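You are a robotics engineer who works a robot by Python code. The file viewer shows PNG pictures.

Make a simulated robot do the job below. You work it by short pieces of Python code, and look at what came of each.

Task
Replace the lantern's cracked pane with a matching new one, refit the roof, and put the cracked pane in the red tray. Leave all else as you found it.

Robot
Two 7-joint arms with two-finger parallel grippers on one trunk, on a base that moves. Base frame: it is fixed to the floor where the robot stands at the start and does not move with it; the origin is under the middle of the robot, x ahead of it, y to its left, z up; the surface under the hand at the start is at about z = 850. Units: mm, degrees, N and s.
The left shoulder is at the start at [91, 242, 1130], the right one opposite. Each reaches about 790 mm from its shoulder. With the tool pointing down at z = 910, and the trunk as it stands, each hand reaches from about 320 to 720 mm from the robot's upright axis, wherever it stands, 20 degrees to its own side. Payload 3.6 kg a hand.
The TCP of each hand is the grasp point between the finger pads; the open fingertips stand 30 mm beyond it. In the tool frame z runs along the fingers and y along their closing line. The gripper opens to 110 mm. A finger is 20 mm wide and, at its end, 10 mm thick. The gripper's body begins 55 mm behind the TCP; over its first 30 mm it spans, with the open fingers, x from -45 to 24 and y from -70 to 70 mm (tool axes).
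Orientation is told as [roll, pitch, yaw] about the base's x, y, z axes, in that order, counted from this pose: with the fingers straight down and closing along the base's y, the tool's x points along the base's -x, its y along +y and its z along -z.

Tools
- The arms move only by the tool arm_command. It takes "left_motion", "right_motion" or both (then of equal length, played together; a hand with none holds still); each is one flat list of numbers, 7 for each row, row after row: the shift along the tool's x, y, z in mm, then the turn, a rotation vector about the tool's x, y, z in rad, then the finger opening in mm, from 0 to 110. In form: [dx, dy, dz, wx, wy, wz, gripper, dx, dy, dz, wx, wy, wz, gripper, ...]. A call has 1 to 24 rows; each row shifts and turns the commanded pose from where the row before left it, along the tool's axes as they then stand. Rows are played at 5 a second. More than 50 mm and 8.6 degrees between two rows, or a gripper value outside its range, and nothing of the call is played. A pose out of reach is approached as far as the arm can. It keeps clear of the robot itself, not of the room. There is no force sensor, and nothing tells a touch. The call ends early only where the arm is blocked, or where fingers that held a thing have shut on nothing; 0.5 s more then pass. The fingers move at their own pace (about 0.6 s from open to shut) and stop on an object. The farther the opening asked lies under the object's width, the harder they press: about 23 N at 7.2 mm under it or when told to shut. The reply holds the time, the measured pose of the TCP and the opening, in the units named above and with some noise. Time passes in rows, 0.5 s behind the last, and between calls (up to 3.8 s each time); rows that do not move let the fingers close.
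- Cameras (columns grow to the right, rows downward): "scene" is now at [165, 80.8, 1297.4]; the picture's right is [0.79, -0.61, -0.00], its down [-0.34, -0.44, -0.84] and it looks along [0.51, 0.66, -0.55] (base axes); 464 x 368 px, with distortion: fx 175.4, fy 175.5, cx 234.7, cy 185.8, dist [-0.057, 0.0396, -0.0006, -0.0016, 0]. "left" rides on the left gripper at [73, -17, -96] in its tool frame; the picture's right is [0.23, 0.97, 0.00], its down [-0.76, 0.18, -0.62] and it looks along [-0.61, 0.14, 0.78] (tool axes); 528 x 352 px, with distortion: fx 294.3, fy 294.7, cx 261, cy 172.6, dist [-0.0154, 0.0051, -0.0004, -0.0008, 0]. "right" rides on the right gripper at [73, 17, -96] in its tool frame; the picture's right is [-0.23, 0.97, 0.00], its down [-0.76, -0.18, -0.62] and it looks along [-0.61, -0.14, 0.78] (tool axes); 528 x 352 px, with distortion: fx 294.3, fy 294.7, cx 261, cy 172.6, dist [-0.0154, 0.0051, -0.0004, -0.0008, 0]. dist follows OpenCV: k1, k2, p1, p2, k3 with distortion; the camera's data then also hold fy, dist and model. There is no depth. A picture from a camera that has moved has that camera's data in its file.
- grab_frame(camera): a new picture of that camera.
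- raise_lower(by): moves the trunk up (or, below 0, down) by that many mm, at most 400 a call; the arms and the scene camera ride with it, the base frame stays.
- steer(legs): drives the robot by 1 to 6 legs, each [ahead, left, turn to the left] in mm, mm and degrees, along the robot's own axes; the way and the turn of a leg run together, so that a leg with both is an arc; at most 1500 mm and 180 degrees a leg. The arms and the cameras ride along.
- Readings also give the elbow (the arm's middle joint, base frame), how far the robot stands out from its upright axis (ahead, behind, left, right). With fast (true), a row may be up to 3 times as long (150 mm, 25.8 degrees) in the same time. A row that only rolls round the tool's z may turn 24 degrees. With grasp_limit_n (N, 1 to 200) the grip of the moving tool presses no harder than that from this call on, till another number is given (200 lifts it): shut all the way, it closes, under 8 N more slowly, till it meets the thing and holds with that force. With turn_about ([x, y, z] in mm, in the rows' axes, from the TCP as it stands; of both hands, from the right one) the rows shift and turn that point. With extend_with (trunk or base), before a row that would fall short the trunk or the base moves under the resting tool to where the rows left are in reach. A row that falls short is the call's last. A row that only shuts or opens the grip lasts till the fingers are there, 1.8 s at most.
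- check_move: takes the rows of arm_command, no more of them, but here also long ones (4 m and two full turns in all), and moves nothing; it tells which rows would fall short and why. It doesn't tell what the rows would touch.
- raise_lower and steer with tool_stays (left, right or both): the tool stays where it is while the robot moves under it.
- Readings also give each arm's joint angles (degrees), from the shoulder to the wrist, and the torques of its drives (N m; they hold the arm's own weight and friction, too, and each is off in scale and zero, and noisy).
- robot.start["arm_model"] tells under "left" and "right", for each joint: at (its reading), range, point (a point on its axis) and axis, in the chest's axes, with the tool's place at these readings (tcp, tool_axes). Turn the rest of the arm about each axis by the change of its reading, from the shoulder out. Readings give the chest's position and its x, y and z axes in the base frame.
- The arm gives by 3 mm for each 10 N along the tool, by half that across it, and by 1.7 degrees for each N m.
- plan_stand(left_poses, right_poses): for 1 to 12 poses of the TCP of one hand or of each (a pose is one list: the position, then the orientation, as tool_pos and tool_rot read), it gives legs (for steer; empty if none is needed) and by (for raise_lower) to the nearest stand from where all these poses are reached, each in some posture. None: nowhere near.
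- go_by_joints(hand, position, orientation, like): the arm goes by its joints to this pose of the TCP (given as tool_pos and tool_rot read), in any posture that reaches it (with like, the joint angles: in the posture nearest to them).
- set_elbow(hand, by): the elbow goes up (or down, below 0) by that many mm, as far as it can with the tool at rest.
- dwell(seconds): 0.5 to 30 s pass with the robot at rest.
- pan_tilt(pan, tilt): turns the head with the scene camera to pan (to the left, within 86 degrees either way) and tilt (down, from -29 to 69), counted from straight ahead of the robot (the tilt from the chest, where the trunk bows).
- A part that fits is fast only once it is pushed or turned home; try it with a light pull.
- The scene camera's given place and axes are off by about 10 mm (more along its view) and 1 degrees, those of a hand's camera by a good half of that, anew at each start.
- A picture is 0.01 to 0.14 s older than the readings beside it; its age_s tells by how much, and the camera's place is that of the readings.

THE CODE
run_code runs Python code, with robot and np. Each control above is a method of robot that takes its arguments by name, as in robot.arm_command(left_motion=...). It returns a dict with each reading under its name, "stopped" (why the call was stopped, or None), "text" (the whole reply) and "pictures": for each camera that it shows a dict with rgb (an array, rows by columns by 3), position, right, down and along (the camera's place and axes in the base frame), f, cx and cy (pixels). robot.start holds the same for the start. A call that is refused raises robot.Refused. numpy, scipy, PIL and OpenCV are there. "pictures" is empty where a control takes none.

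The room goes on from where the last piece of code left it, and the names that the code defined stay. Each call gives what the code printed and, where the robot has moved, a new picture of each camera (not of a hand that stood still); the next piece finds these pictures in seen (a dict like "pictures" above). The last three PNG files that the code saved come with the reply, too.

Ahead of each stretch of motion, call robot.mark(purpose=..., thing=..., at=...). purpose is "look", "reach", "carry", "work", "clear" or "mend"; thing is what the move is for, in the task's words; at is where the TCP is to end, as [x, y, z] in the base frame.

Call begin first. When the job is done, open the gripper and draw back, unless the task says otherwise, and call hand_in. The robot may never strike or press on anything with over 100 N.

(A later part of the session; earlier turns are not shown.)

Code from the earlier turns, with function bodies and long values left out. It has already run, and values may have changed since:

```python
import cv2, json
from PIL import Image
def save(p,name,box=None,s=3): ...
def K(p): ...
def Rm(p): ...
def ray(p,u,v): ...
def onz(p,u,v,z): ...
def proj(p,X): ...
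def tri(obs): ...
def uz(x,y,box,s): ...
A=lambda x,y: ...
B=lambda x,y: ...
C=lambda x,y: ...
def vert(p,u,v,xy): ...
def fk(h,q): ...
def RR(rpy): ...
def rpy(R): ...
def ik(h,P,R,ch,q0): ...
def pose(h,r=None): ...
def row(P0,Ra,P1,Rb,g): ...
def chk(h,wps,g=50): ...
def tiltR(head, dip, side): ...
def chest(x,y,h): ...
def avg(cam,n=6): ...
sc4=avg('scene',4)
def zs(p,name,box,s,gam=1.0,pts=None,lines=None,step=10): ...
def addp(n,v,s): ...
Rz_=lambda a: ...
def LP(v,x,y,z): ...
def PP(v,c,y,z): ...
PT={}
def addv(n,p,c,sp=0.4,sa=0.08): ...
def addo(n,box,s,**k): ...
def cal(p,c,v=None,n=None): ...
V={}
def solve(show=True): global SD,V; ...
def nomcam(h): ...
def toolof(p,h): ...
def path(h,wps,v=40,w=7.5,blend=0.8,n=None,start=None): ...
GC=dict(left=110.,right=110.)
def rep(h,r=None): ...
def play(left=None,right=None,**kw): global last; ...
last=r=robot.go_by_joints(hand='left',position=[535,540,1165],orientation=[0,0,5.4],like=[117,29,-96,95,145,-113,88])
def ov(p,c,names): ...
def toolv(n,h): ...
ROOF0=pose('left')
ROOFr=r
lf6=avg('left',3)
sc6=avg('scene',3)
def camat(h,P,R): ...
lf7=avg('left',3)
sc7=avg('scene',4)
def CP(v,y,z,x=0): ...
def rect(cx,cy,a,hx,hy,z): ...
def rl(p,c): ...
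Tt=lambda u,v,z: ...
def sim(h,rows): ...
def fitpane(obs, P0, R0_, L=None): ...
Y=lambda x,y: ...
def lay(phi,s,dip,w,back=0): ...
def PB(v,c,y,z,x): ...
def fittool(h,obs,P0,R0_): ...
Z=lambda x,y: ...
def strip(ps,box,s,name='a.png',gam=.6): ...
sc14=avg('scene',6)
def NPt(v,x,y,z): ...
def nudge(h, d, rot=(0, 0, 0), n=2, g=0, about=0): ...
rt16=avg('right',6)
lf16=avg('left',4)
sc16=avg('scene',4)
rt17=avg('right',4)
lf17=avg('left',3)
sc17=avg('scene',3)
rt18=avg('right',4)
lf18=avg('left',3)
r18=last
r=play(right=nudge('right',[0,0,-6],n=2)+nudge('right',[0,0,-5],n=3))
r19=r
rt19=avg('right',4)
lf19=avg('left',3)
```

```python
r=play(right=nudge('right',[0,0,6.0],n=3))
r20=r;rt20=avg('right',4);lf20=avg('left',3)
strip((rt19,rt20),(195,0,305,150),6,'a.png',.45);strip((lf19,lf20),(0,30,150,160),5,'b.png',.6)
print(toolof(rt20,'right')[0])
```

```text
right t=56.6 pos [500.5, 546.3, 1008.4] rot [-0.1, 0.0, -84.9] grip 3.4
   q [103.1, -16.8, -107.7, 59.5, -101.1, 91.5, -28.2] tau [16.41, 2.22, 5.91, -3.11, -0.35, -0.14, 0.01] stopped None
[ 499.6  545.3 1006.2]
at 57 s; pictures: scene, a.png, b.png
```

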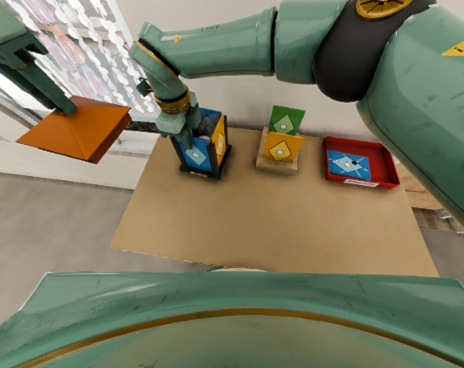

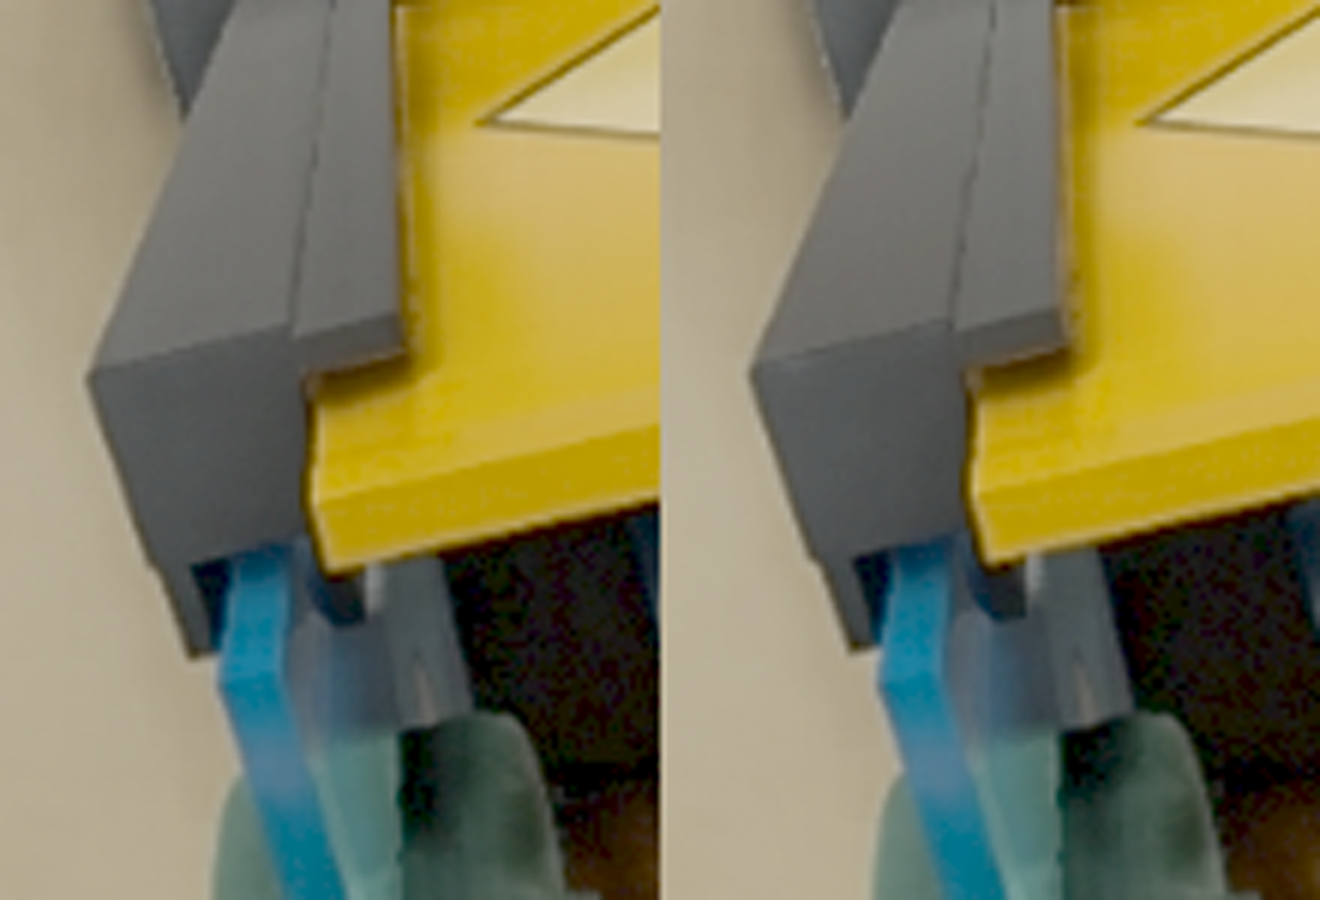

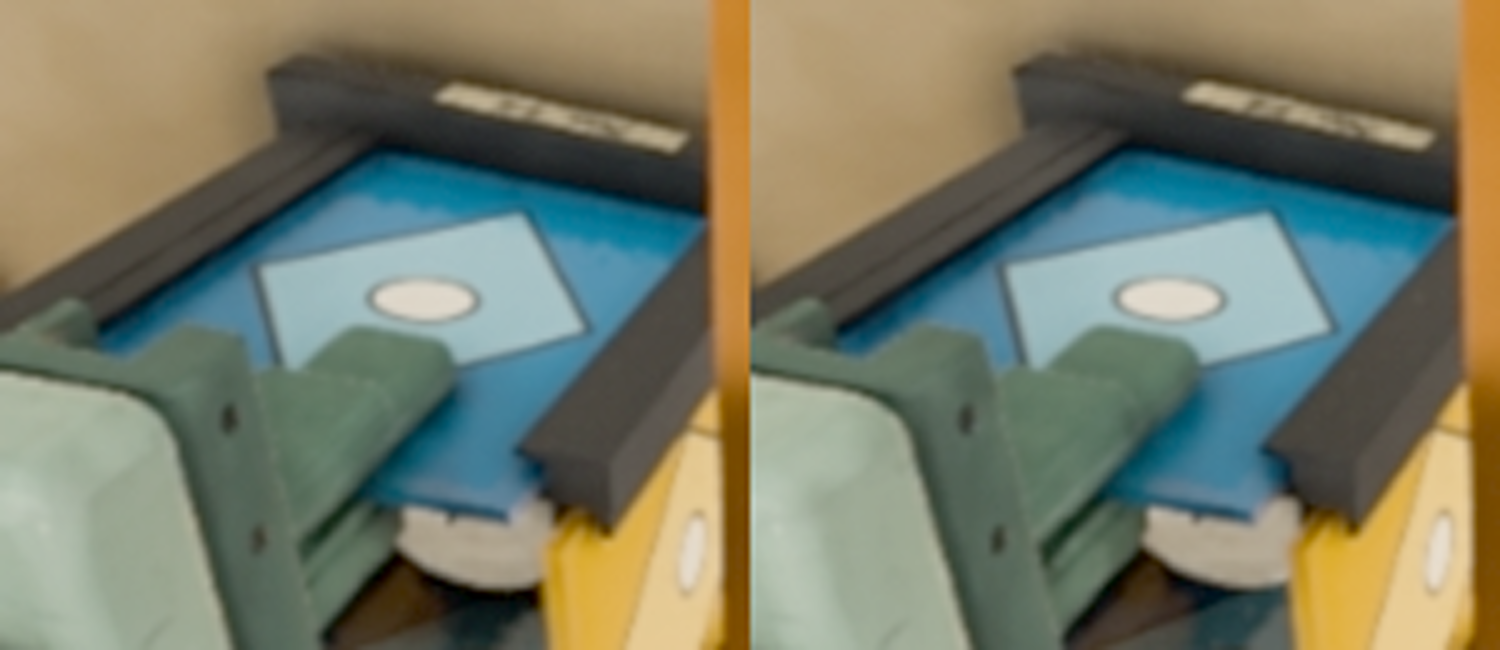

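```python
r=play(right=nudge('right',[0,0,2.5],n=2))
r21=r;rt21=avg('right',4);lf21=avg('left',3)
strip((rt19,rt21),(195,0,305,150),6,'a.png',.45);strip((lf19,lf21),(0,30,150,160),5,'b.png',.6)
print(toolof(rt21,'right')[0])
for q in (r18,r19,r20,r21):
    p,Rr,_=fk('right',np.array(q['right_joint angles']));print(np.array(q['chest position'])+np.array(q['chest axes']).T@p,q['chest position'],q['chest axes'][0])
```

```text
right t=57.2 pos [499.5, 546.6, 1009.4] rot [-0.2, 0.0, -84.9] grip 3.4
   q [103.3, -16.7, -107.6, 59.7, -101.0, 91.6, -28.3] tau [16.36, 2.33, 5.84, -3.33, -0.37, -0.05, 0.06] stopped None
[ 500.5  544.3 1008.5]
[ 500.5  546.9 1015.6] [160.5, 269.8, 1234.4] [0.9296, 0.3521, -0.1092]
[ 500.6  545.  1007.7] [159.5, 268.4, 1233.4] [0.9297, 0.352, -0.1083]
[ 501.   545.4 1008.3] [160.3, 269.6, 1232.8] [0.9295, 0.3522, -0.1091]
[ 500.7  545.2 1010. ] [160.2, 269.7, 1232.9] [0.9296, 0.3521, -0.109]
at 57 s; pictures: scene, a.png, b.png
```

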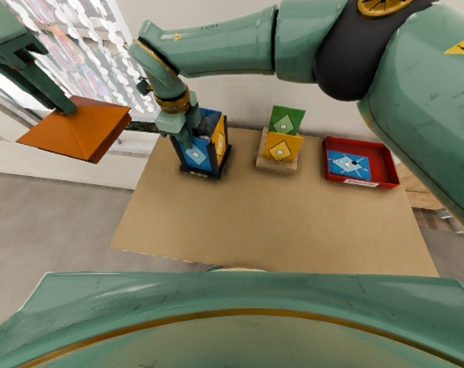

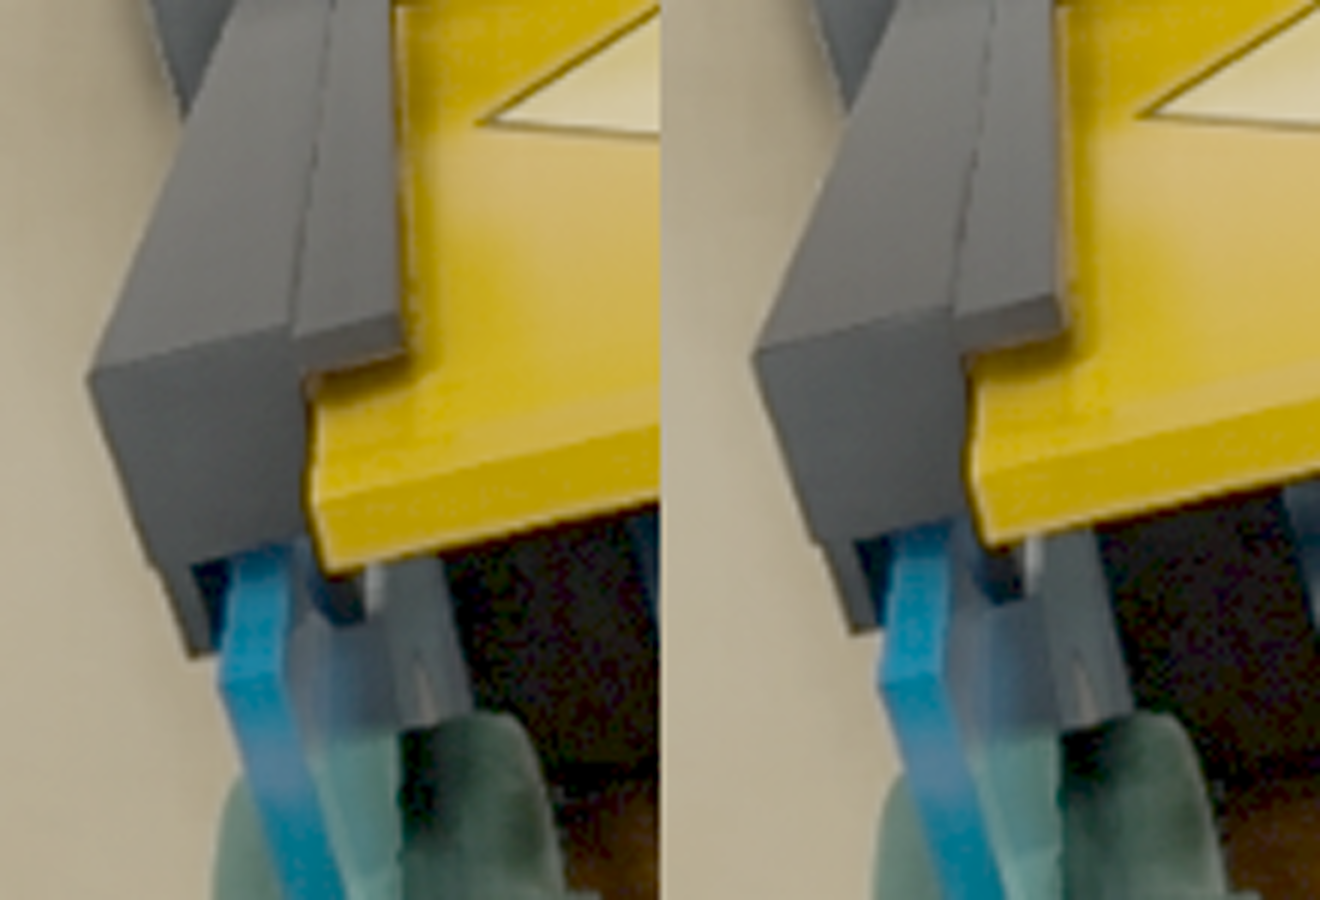

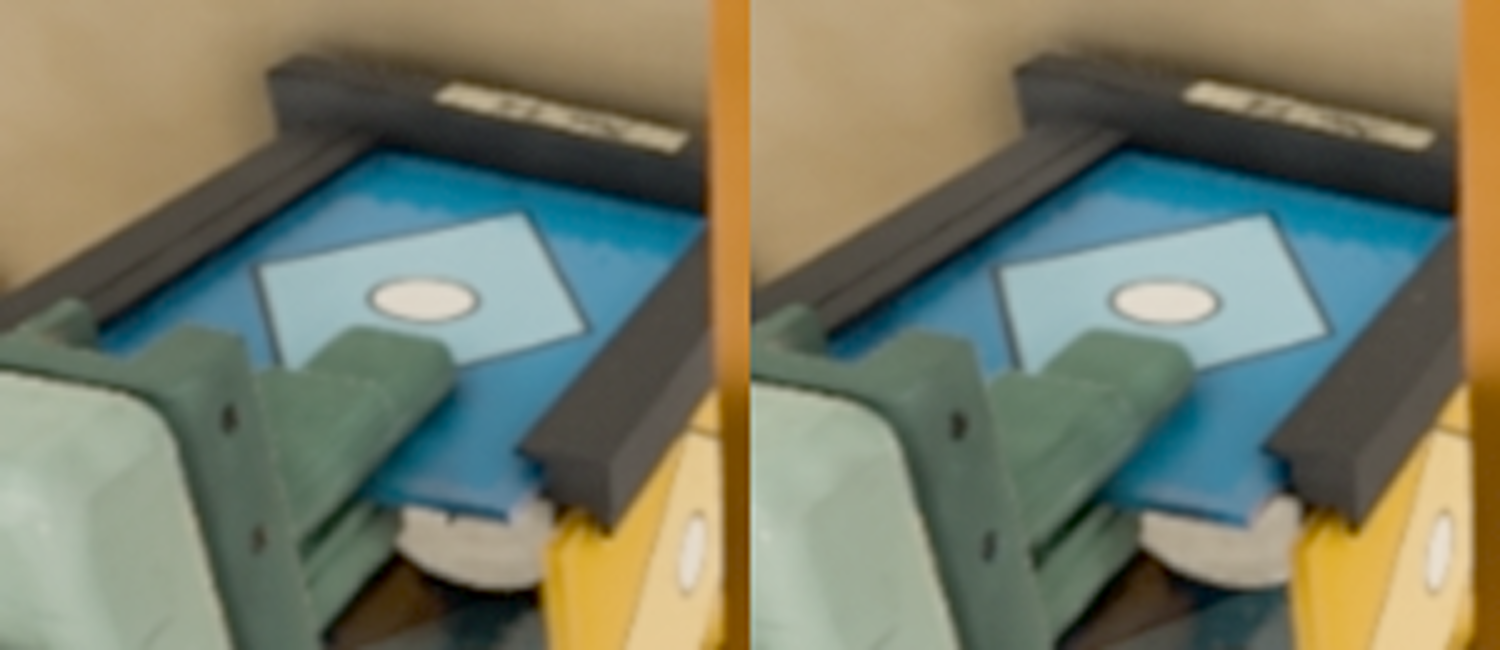

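```python
# commanded height is now about 3.5 mm above the seat
r=play(right=nudge('right',[0,0,5],n=1)+nudge('right',[0,0,-8],n=2)+nudge('right',[0,0,-9.5],n=3))
r22=r;rt22=avg('right',3);lf22=avg('left',3)
if not r['stopped']:
    r=play(right=nudge('right',[0,0,12],n=3))
r23=r;rt23=avg('right',3);lf23=avg('left',3)
strip((rt19,rt22,rt23),(195,0,285,150),5,'a.png',.45);strip((lf22,lf23),(0,30,150,160),5,'b.png',.6)
for q in (r22,r23):
    p,Rr,_=fk('right',np.array(q['right_joint angles']));print(np.array(q['chest position'])+np.array(q['chest axes']).T@p)
```

```text
right t=58.9 pos [499.6, 546.9, 1007.8] rot [0.1, -0.2, -84.8] grip 3.4
   q [102.9, -17.2, -107.9, 59.1, -101.2, 91.5, -28.2] tau [7.21, 0.38, 0.84, -0.67, 0.18, 0.18, -0.02] stopped None
right t=59.8 pos [501.6, 546.1, 1009.9] rot [-0.1, 0.0, -84.7] grip 3.4
   q [103.4, -16.9, -107.6, 59.7, -101.0, 91.6, -28.1] tau [15.34, 1.03, 6.37, -2.41, 0.11, 0.09, 0.0] stopped None
[ 498.6  546.7 1007.4]
[ 500.   546.5 1010.5]
at 60 s; pictures: scene, a.png, b.png
```

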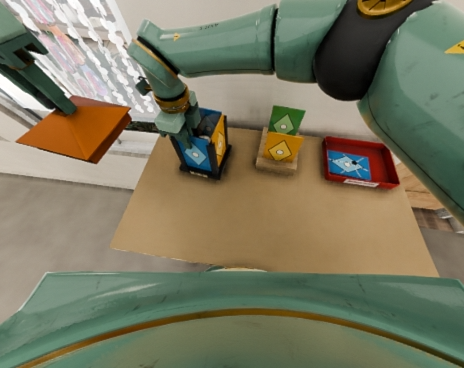

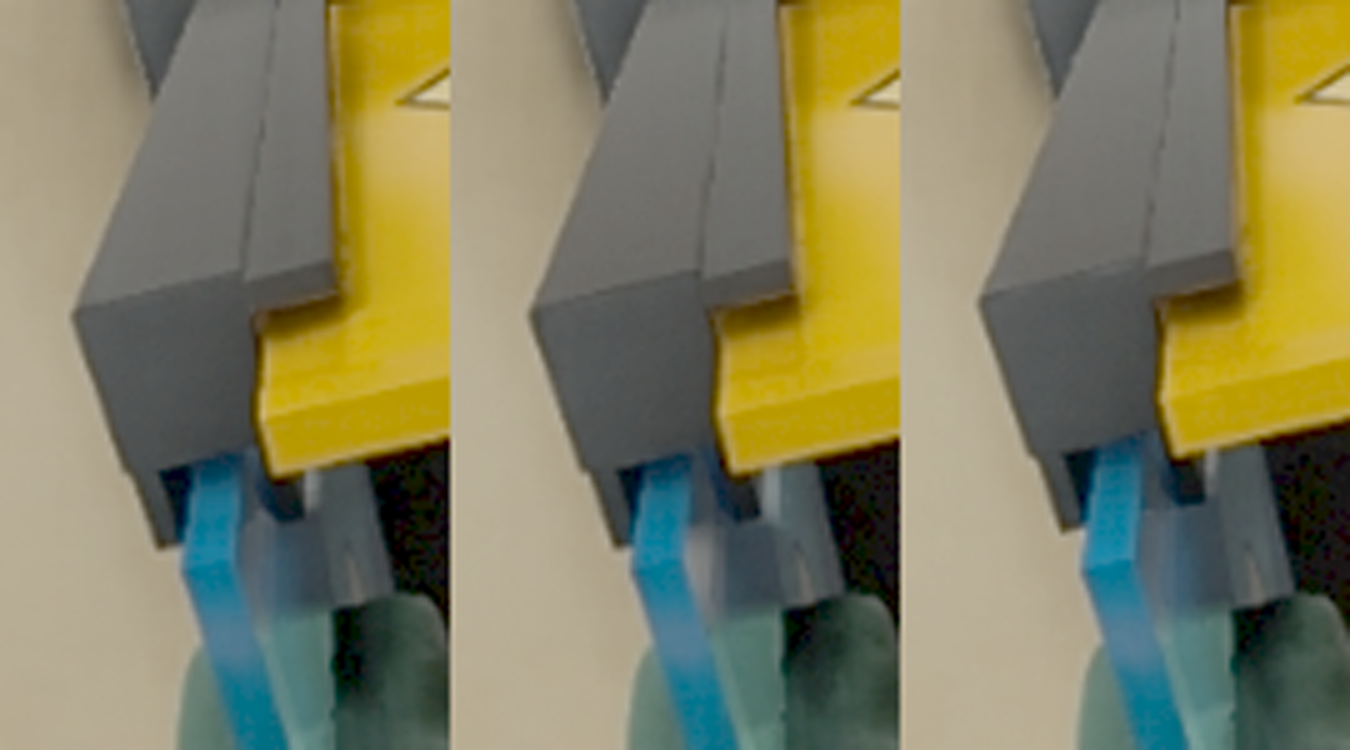

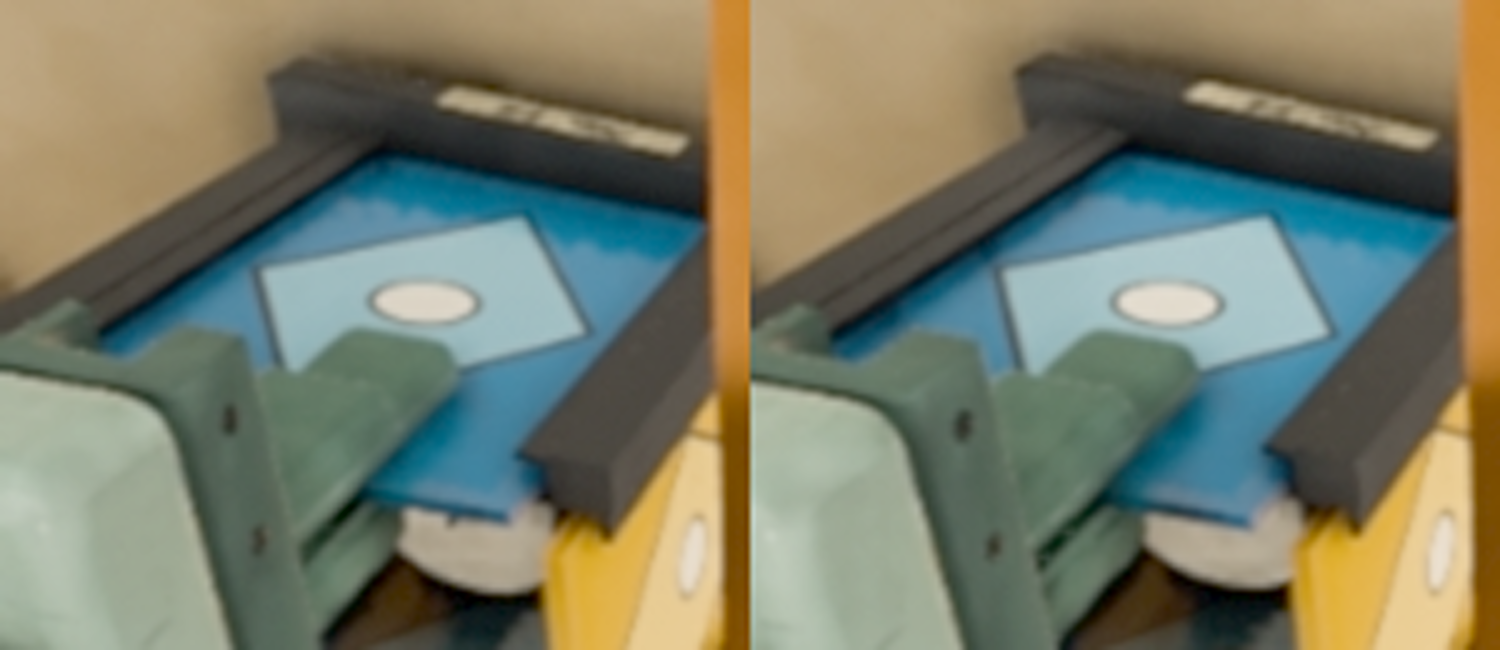

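```python
r=play(right=nudge('right',[0,0,-3.8],n=2))
robot.mark(purpose="clear",thing="matching new blue pane",at=[490,250,1170])
P,R=pose('right');GC['right']=22
r=play(right=[[0,0,0,0,0,0,22]]+path('right',[(P+[0,0,75],None,22,25),([490,250,1170],None,60)]))
lf24=avg('left',4);sc24=avg('scene',4)
strip((lf7,lf24),(0,30,150,220),5,'a.png',.6);strip((sc7,sc24),(160,95,240,190),9,'b.png',.6)
strip((lf6,lf24),(130,0,460,220),2,'c.png',.8)
```

```text
right t=60.5 pos [500.2, 545.6, 1008.5] rot [-0.1, -0.1, -84.7] grip 3.4
   q [103.0, -17.2, -107.9, 59.0, -101.0, 91.6, -28.4] tau [13.95, 1.74, 4.72, -2.21, -0.19, -0.08, -0.01] stopped None
right t=64.1 pos [489.5, 250.7, 1168.2] rot [-0.1, 0.0, -84.6] grip 59.2
   q [129.0, 39.5, -99.4, 125.7, -94.9, 103.1, -23.8] tau [11.24, -1.74, 5.88, -3.21, 0.07, 0.11, -0.05] stopped None
at 64 s; pictures: scene, right, a.png, b.png, c.png
```

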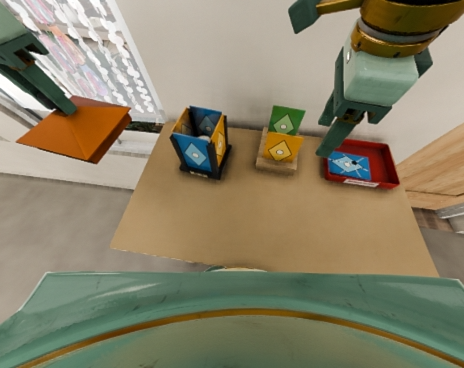

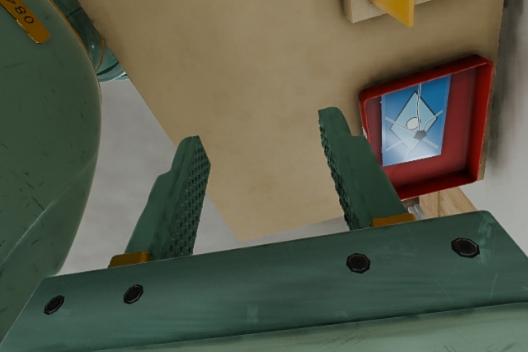

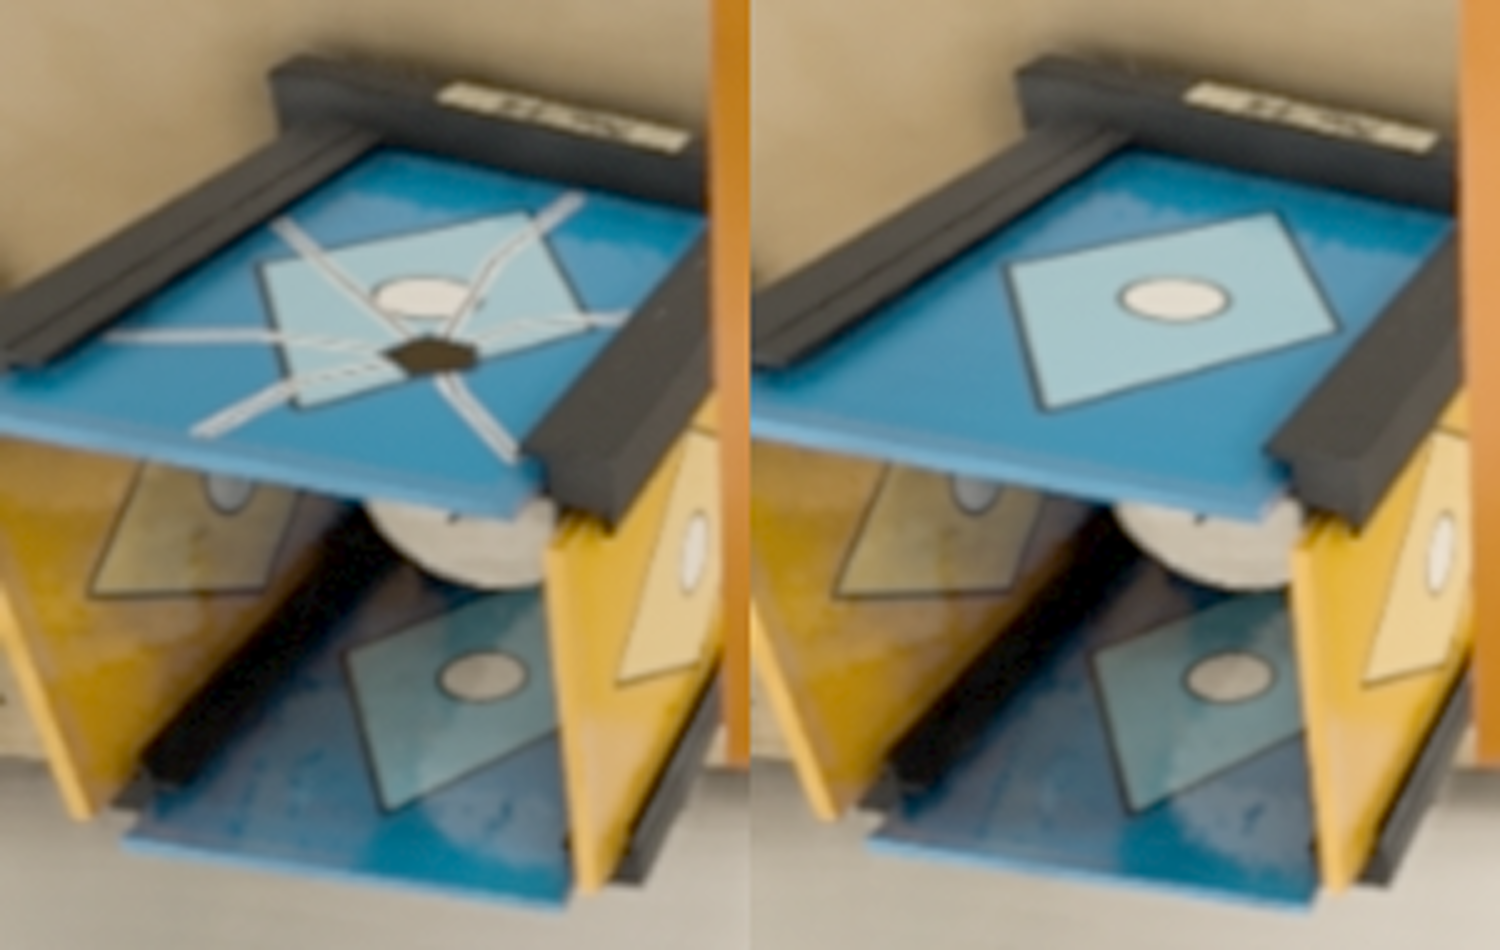

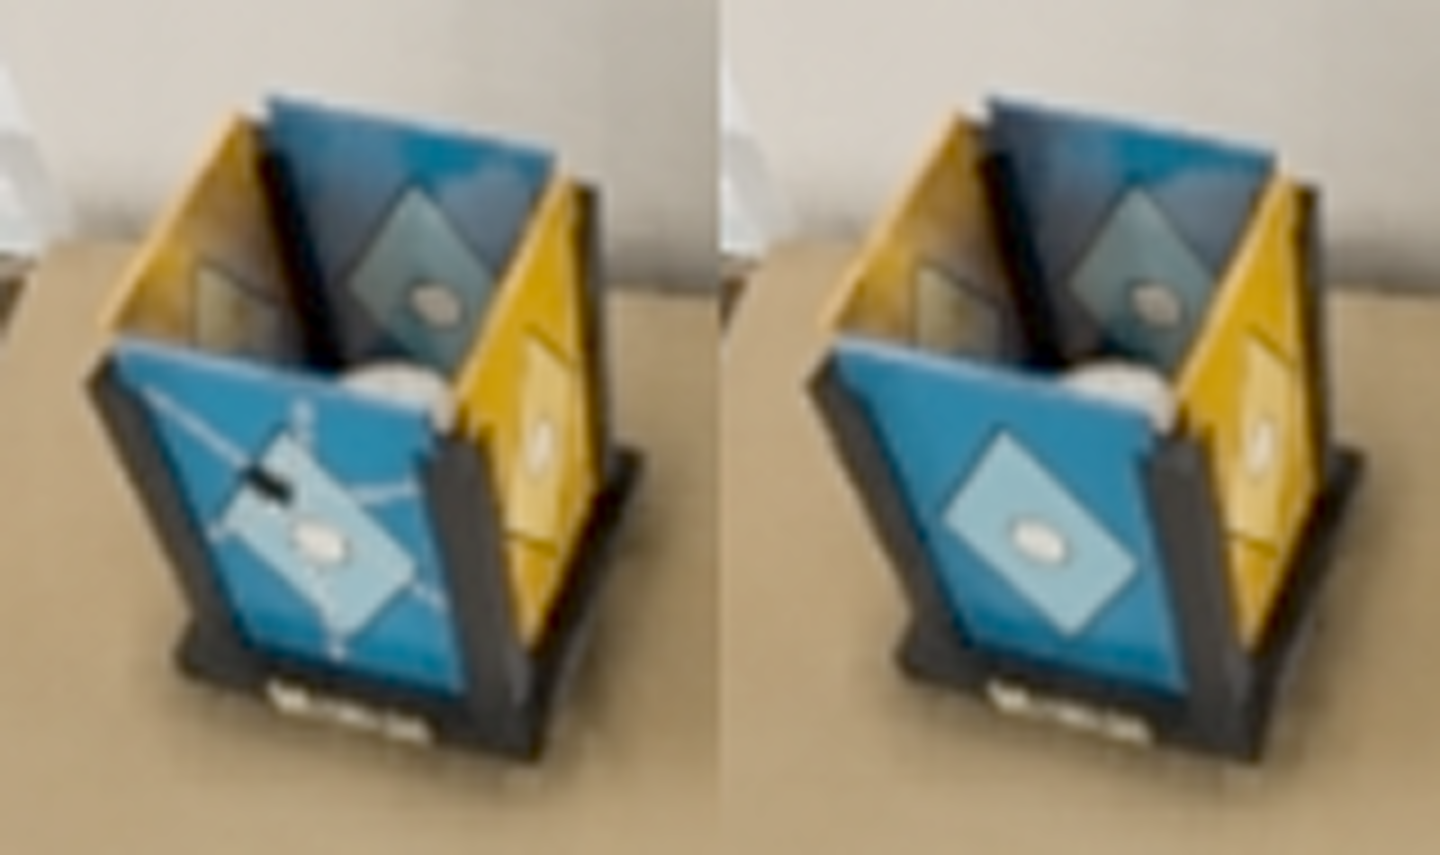

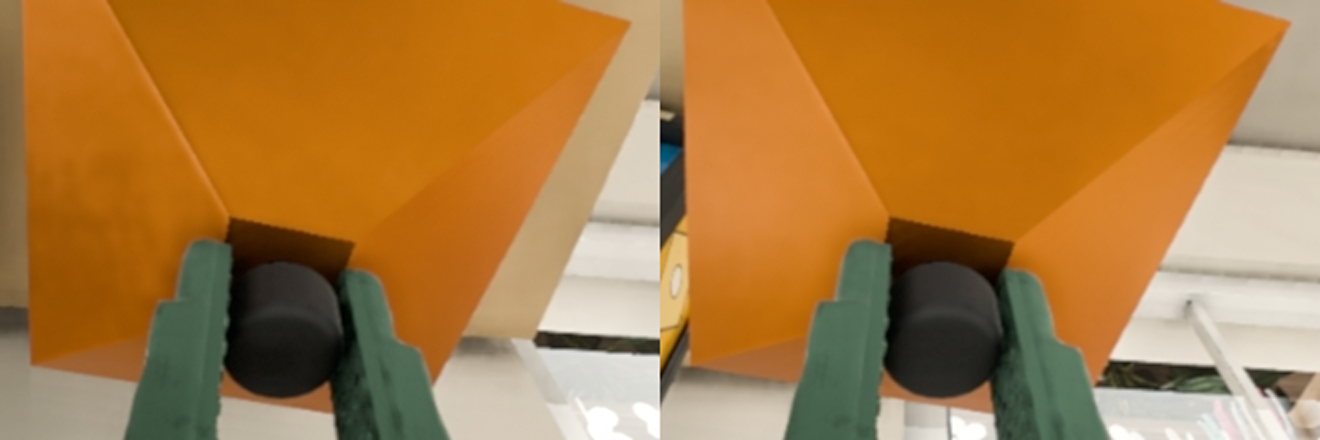

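```python
robot.mark(purpose="carry",thing="lantern roof",at=ROOF0[0].tolist())
st=(ROOF0[0]+[-166.3,171.8,75.6],ROOF0[1])
r=play(left=path('left',[(ROOF0[0]+[0,0,70],None,0,36),(ROOF0[0]+[0,0,16],None,0,12)],start=st))
lf25=avg('left',4);sc25=avg('scene',6)
s25=cal(sc14,'s',V,'sc14')
nm=['eFL','eFR','eBL','eBR','sFL','sFR']
zs(sc25,'a.png',(150,85,245,190),11,0.7,pts=np.r_[proj(s25,[PT[a](V)+[0,0,16] for a in nm]),proj(s25,[PT[a](V) for a in('Cc','Sc','tBR','Cb')])])
zs(sc6,'b.png',(150,85,245,190),11,0.7,pts=np.r_[proj(s25,[PT[a](V) for a in nm]),proj(s25,[PT[a](V) for a in('Cc','Sc','tBR','Cb')])])
strip((lf6,lf25),(0,0,150,210),5,'c.png',.8)
for q in (ROOFr,r):
    p,Rr,_=fk('left',np.array(q['left_joint angles']));print(np.array(ROOFr['chest position'])+np.array(q['chest axes']).T@p,rpy(np.array(q['chest axes']).T@Rr))
```

```text
left t=66.9 pos [556.3, 541.1, 1105.1] rot [0.2, -0.1, 5.0] grip 27.2
   q [109.6, 26.3, -97.4, 89.3, 136.1, -107.8, 80.9] tau [17.96, 0.03, 7.97, -1.5, -0.05, -0.07, 0.12] stopped None
[ 555.1  539.9 1089.5] [ 0.2 -0.3  5.2]
[ 555.6  540.2 1103.8] [ 0.2 -0.2  5.1]
at 67 s; pictures: scene, left, a.png, b.png, c.png
```

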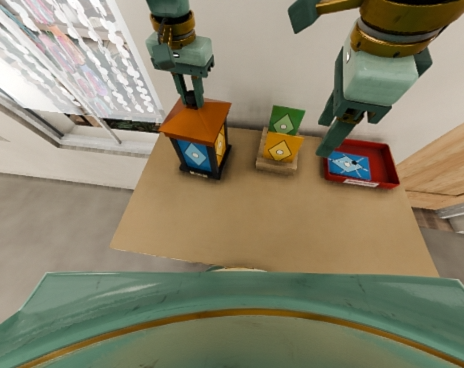

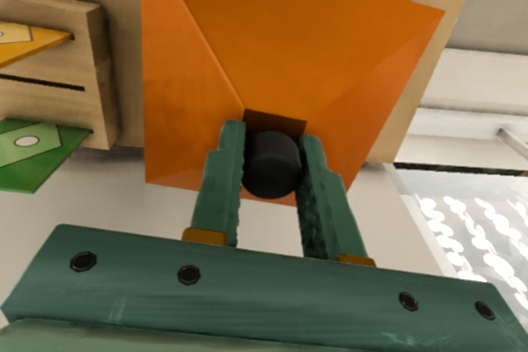

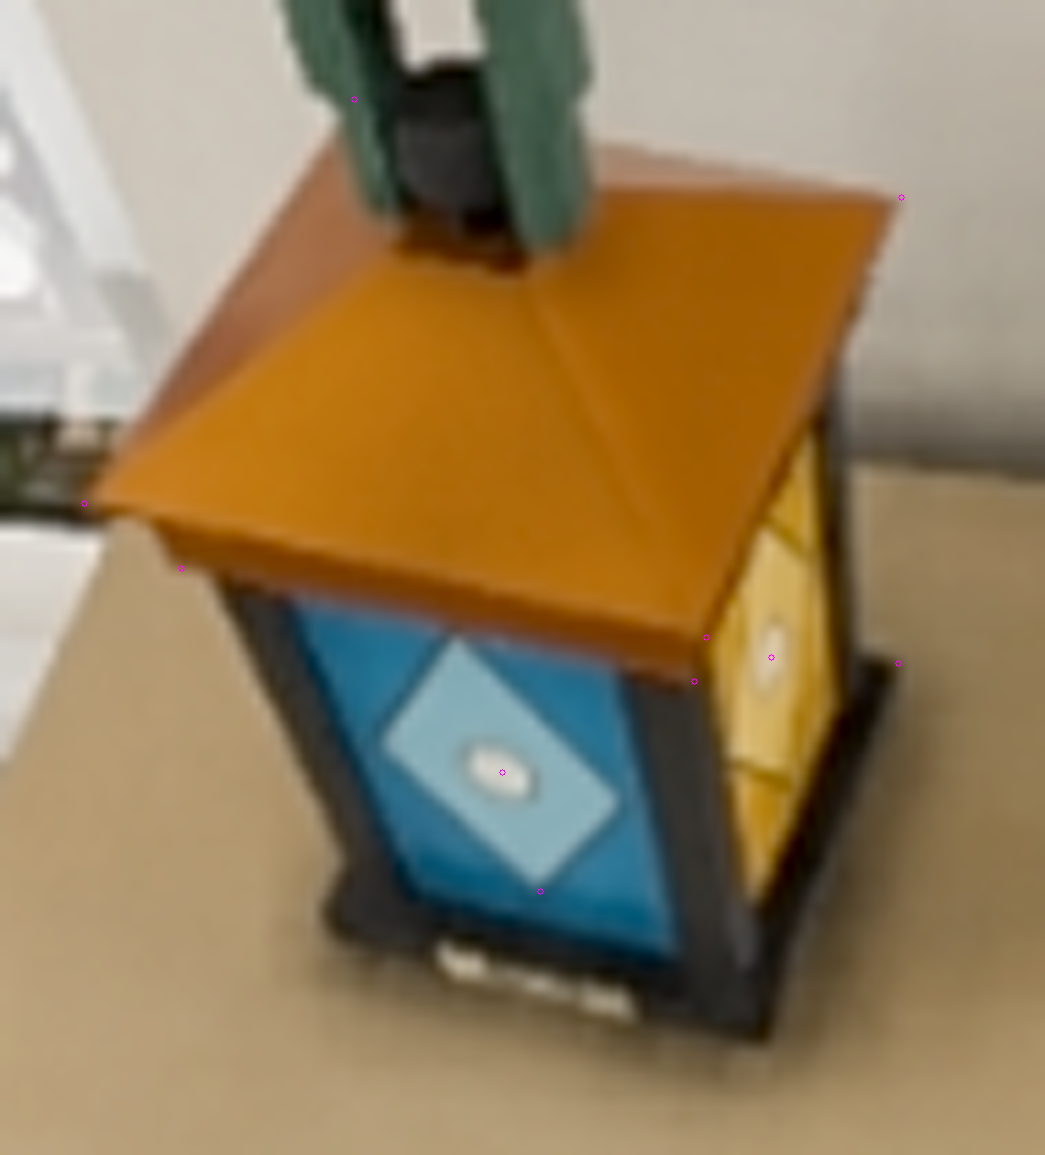

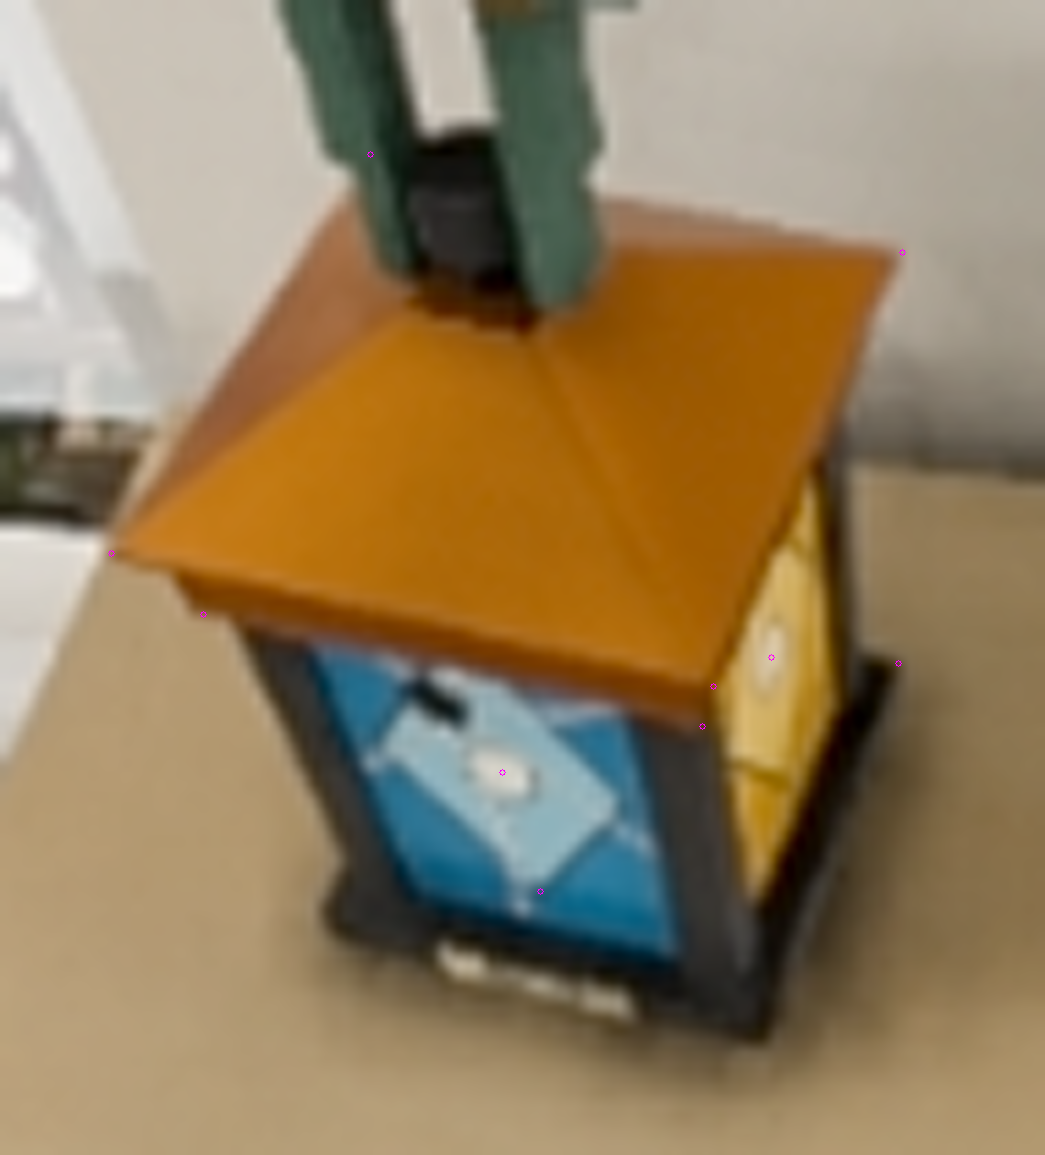

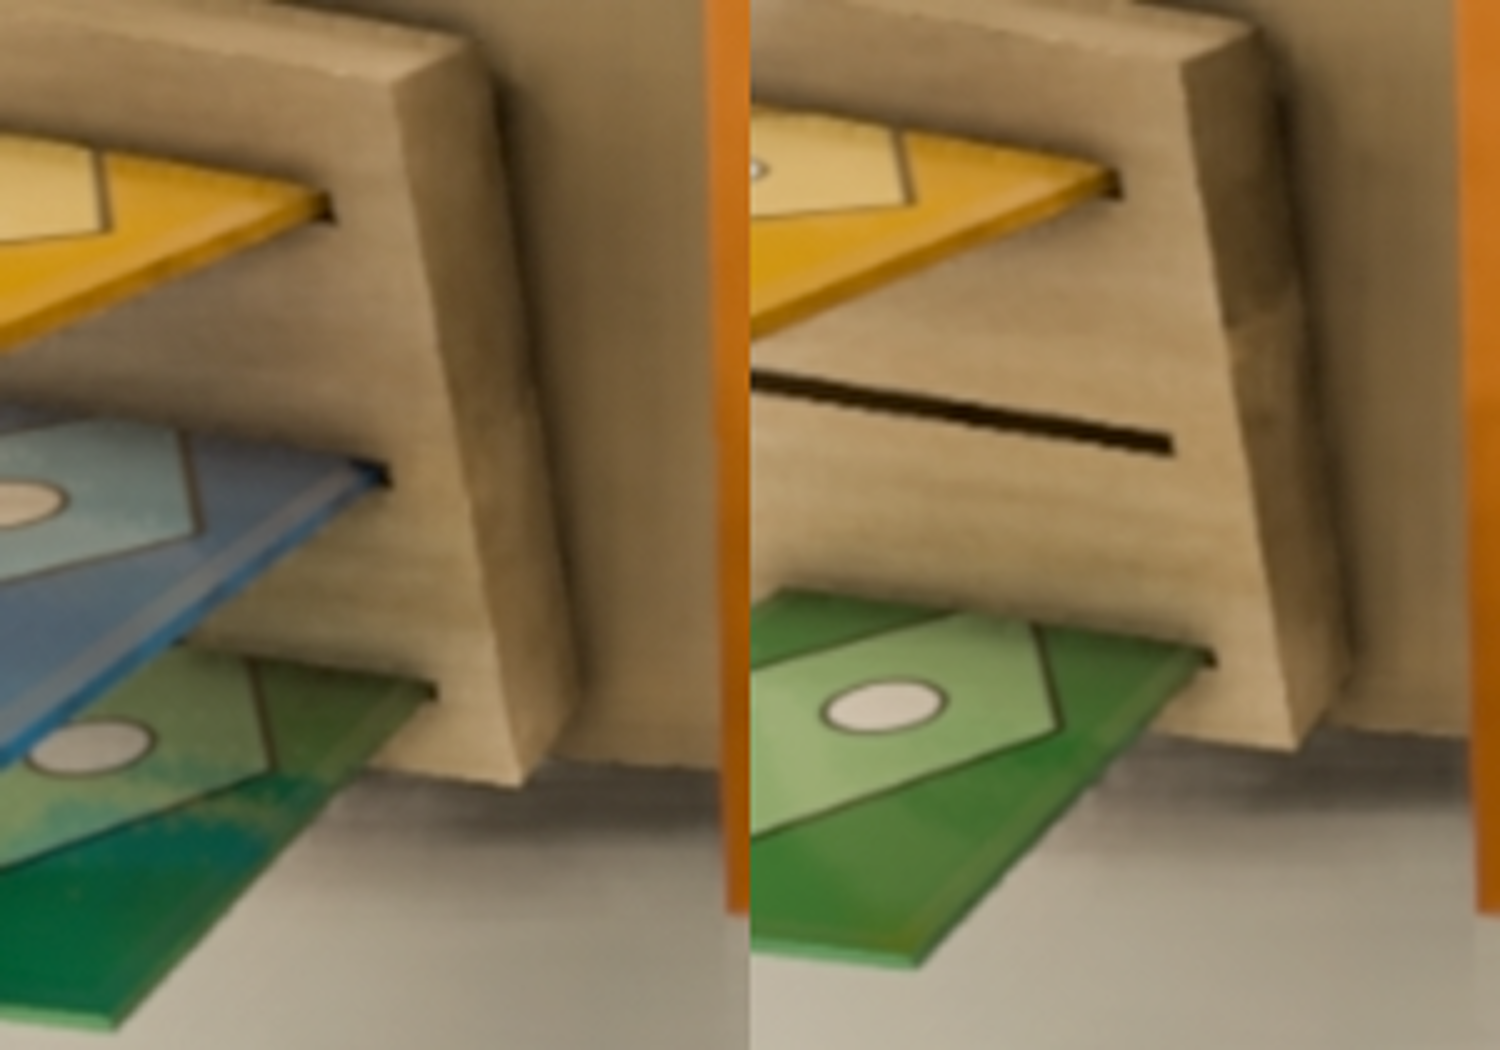

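```python
t0=last['left_joint torques'][0]
robot.mark(purpose="work",thing="lantern roof",at=ROOF0[0].tolist())
r=play(left=nudge('left',[-0.4,-0.4,-3],n=1)+nudge('left',[0,0,-7],n=2))
if r['left_joint torques'][0]>t0-2.2:
    r=play(left=nudge('left',[0,0,-8.5],n=3))
lf26=avg('left',4);sc26=avg('scene',6)
strip((sc6,sc26),(150,85,245,190),8,'a.png',.7);strip((lf6,lf26),(0,0,460,220),2,'b.png',.8)
p,Rr,_=fk('left',np.array(r['left_joint angles']));print(np.array(ROOFr['chest position'])+np.array(r['chest axes']).T@p)
```

```text
left t=67.9 pos [555.4, 541.3, 1095.2] rot [0.1, -0.2, 5.3] grip 27.2
   q [108.5, 26.5, -97.6, 89.9, 134.6, -106.7, 80.9] tau [17.44, -0.08, 8.04, -1.27, -0.01, -0.1, 0.1] stopped None
left t=68.8 pos [557.5, 541.4, 1089.8] rot [0.2, -0.4, 5.1] grip 27.2
   q [107.8, 26.5, -97.6, 89.8, 133.6, -106.2, 80.5] tau [13.05, -0.77, 5.35, -0.21, 0.39, 0.0, 0.15] stopped None
[ 556.2  540.8 1088.7]
at 69 s; pictures: scene, left, a.png, b.png
```

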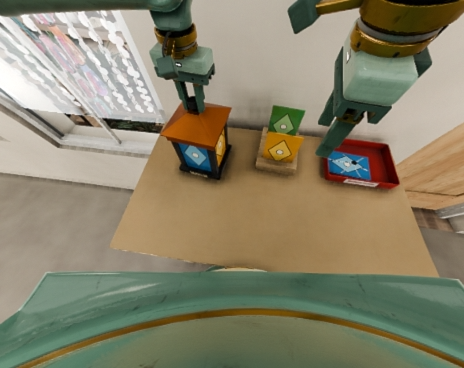

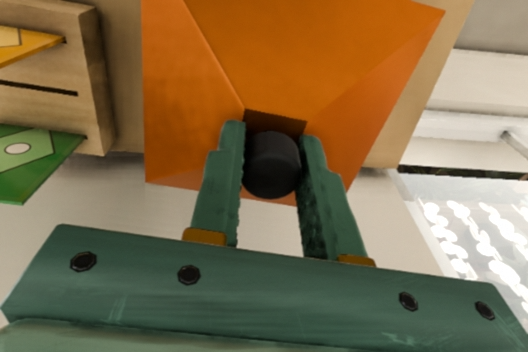

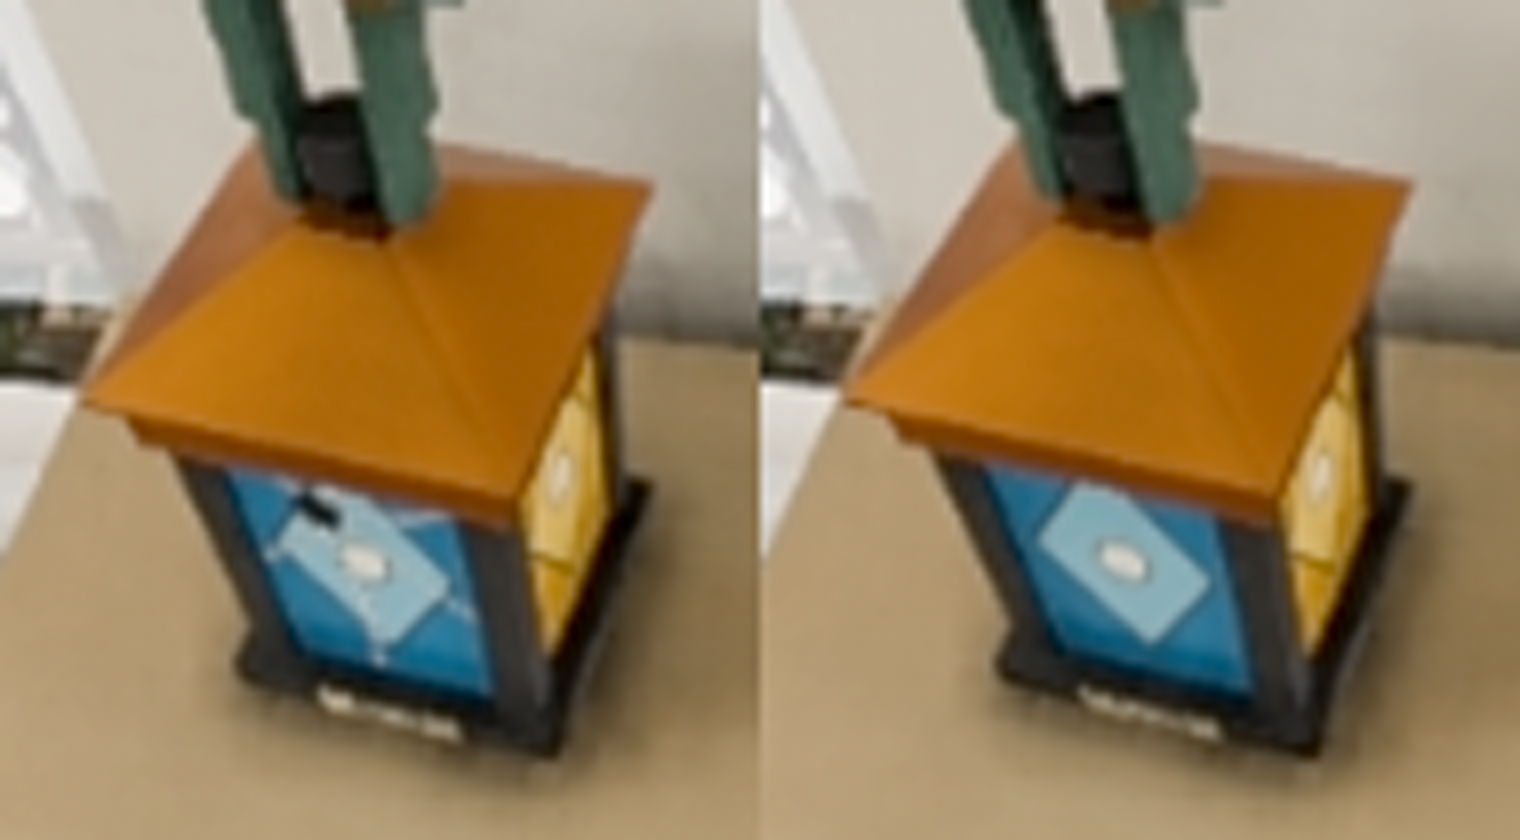

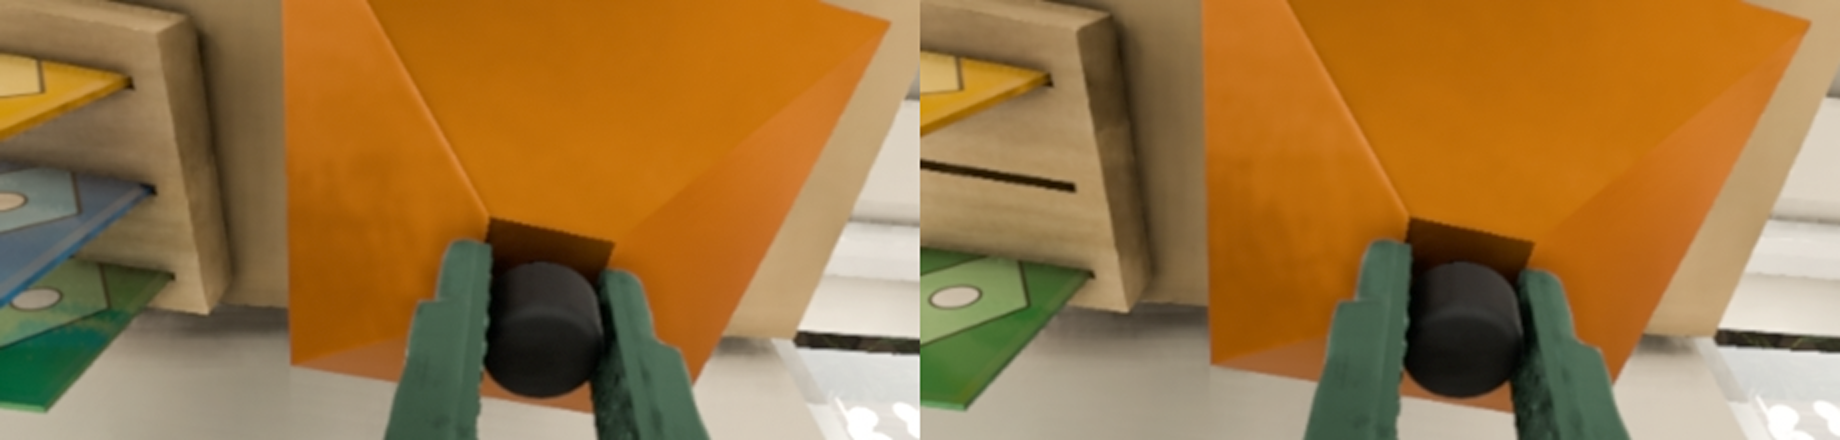

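```python
robot.mark(purpose="clear",thing="lantern roof",at=[410,620,1175])
P,R=pose('left');GC['left']=60
r=play(left=nudge('left',[0,0,2.5],n=1,g=60)+[[0,0,0,0,0,0,60]]+path('left',[(P+[0,0,60],None,80,25),([410,620,1175],None,100)]))
lf27=avg('left',4);sc27=avg('scene',6);rt27=avg('right',3)
im=np.vstack([p['rgb'][85:200,150:410] for p in (sc4,sc27)])
Image.fromarray(cv2.resize(im,None,fx=5,fy=5,interpolation=cv2.INTER_CUBIC)).save('a.png')
zs(lf27,'b.png',(0,0,400,260),3,0.8,pts=ov(lf27,'l',['eFL','eFR','eBL','sFL','sFR','Cc','Cb','bFL','bFR']))
zs(rt27,'c.png',(320,0,528,220),4,0.7)
```

```text
left t=71.4 pos [409.4, 618.2, 1175.7] rot [0.3, 0.0, 5.0] grip 99.1
   q [126.4, 54.3, -100.0, 117.4, 151.2, -117.1, 86.1] tau [11.25, -2.88, 6.94, -2.14, -0.04, -0.01, 0.08] stopped None
at 71 s; pictures: scene, left, a.png, b.png, c.png
```

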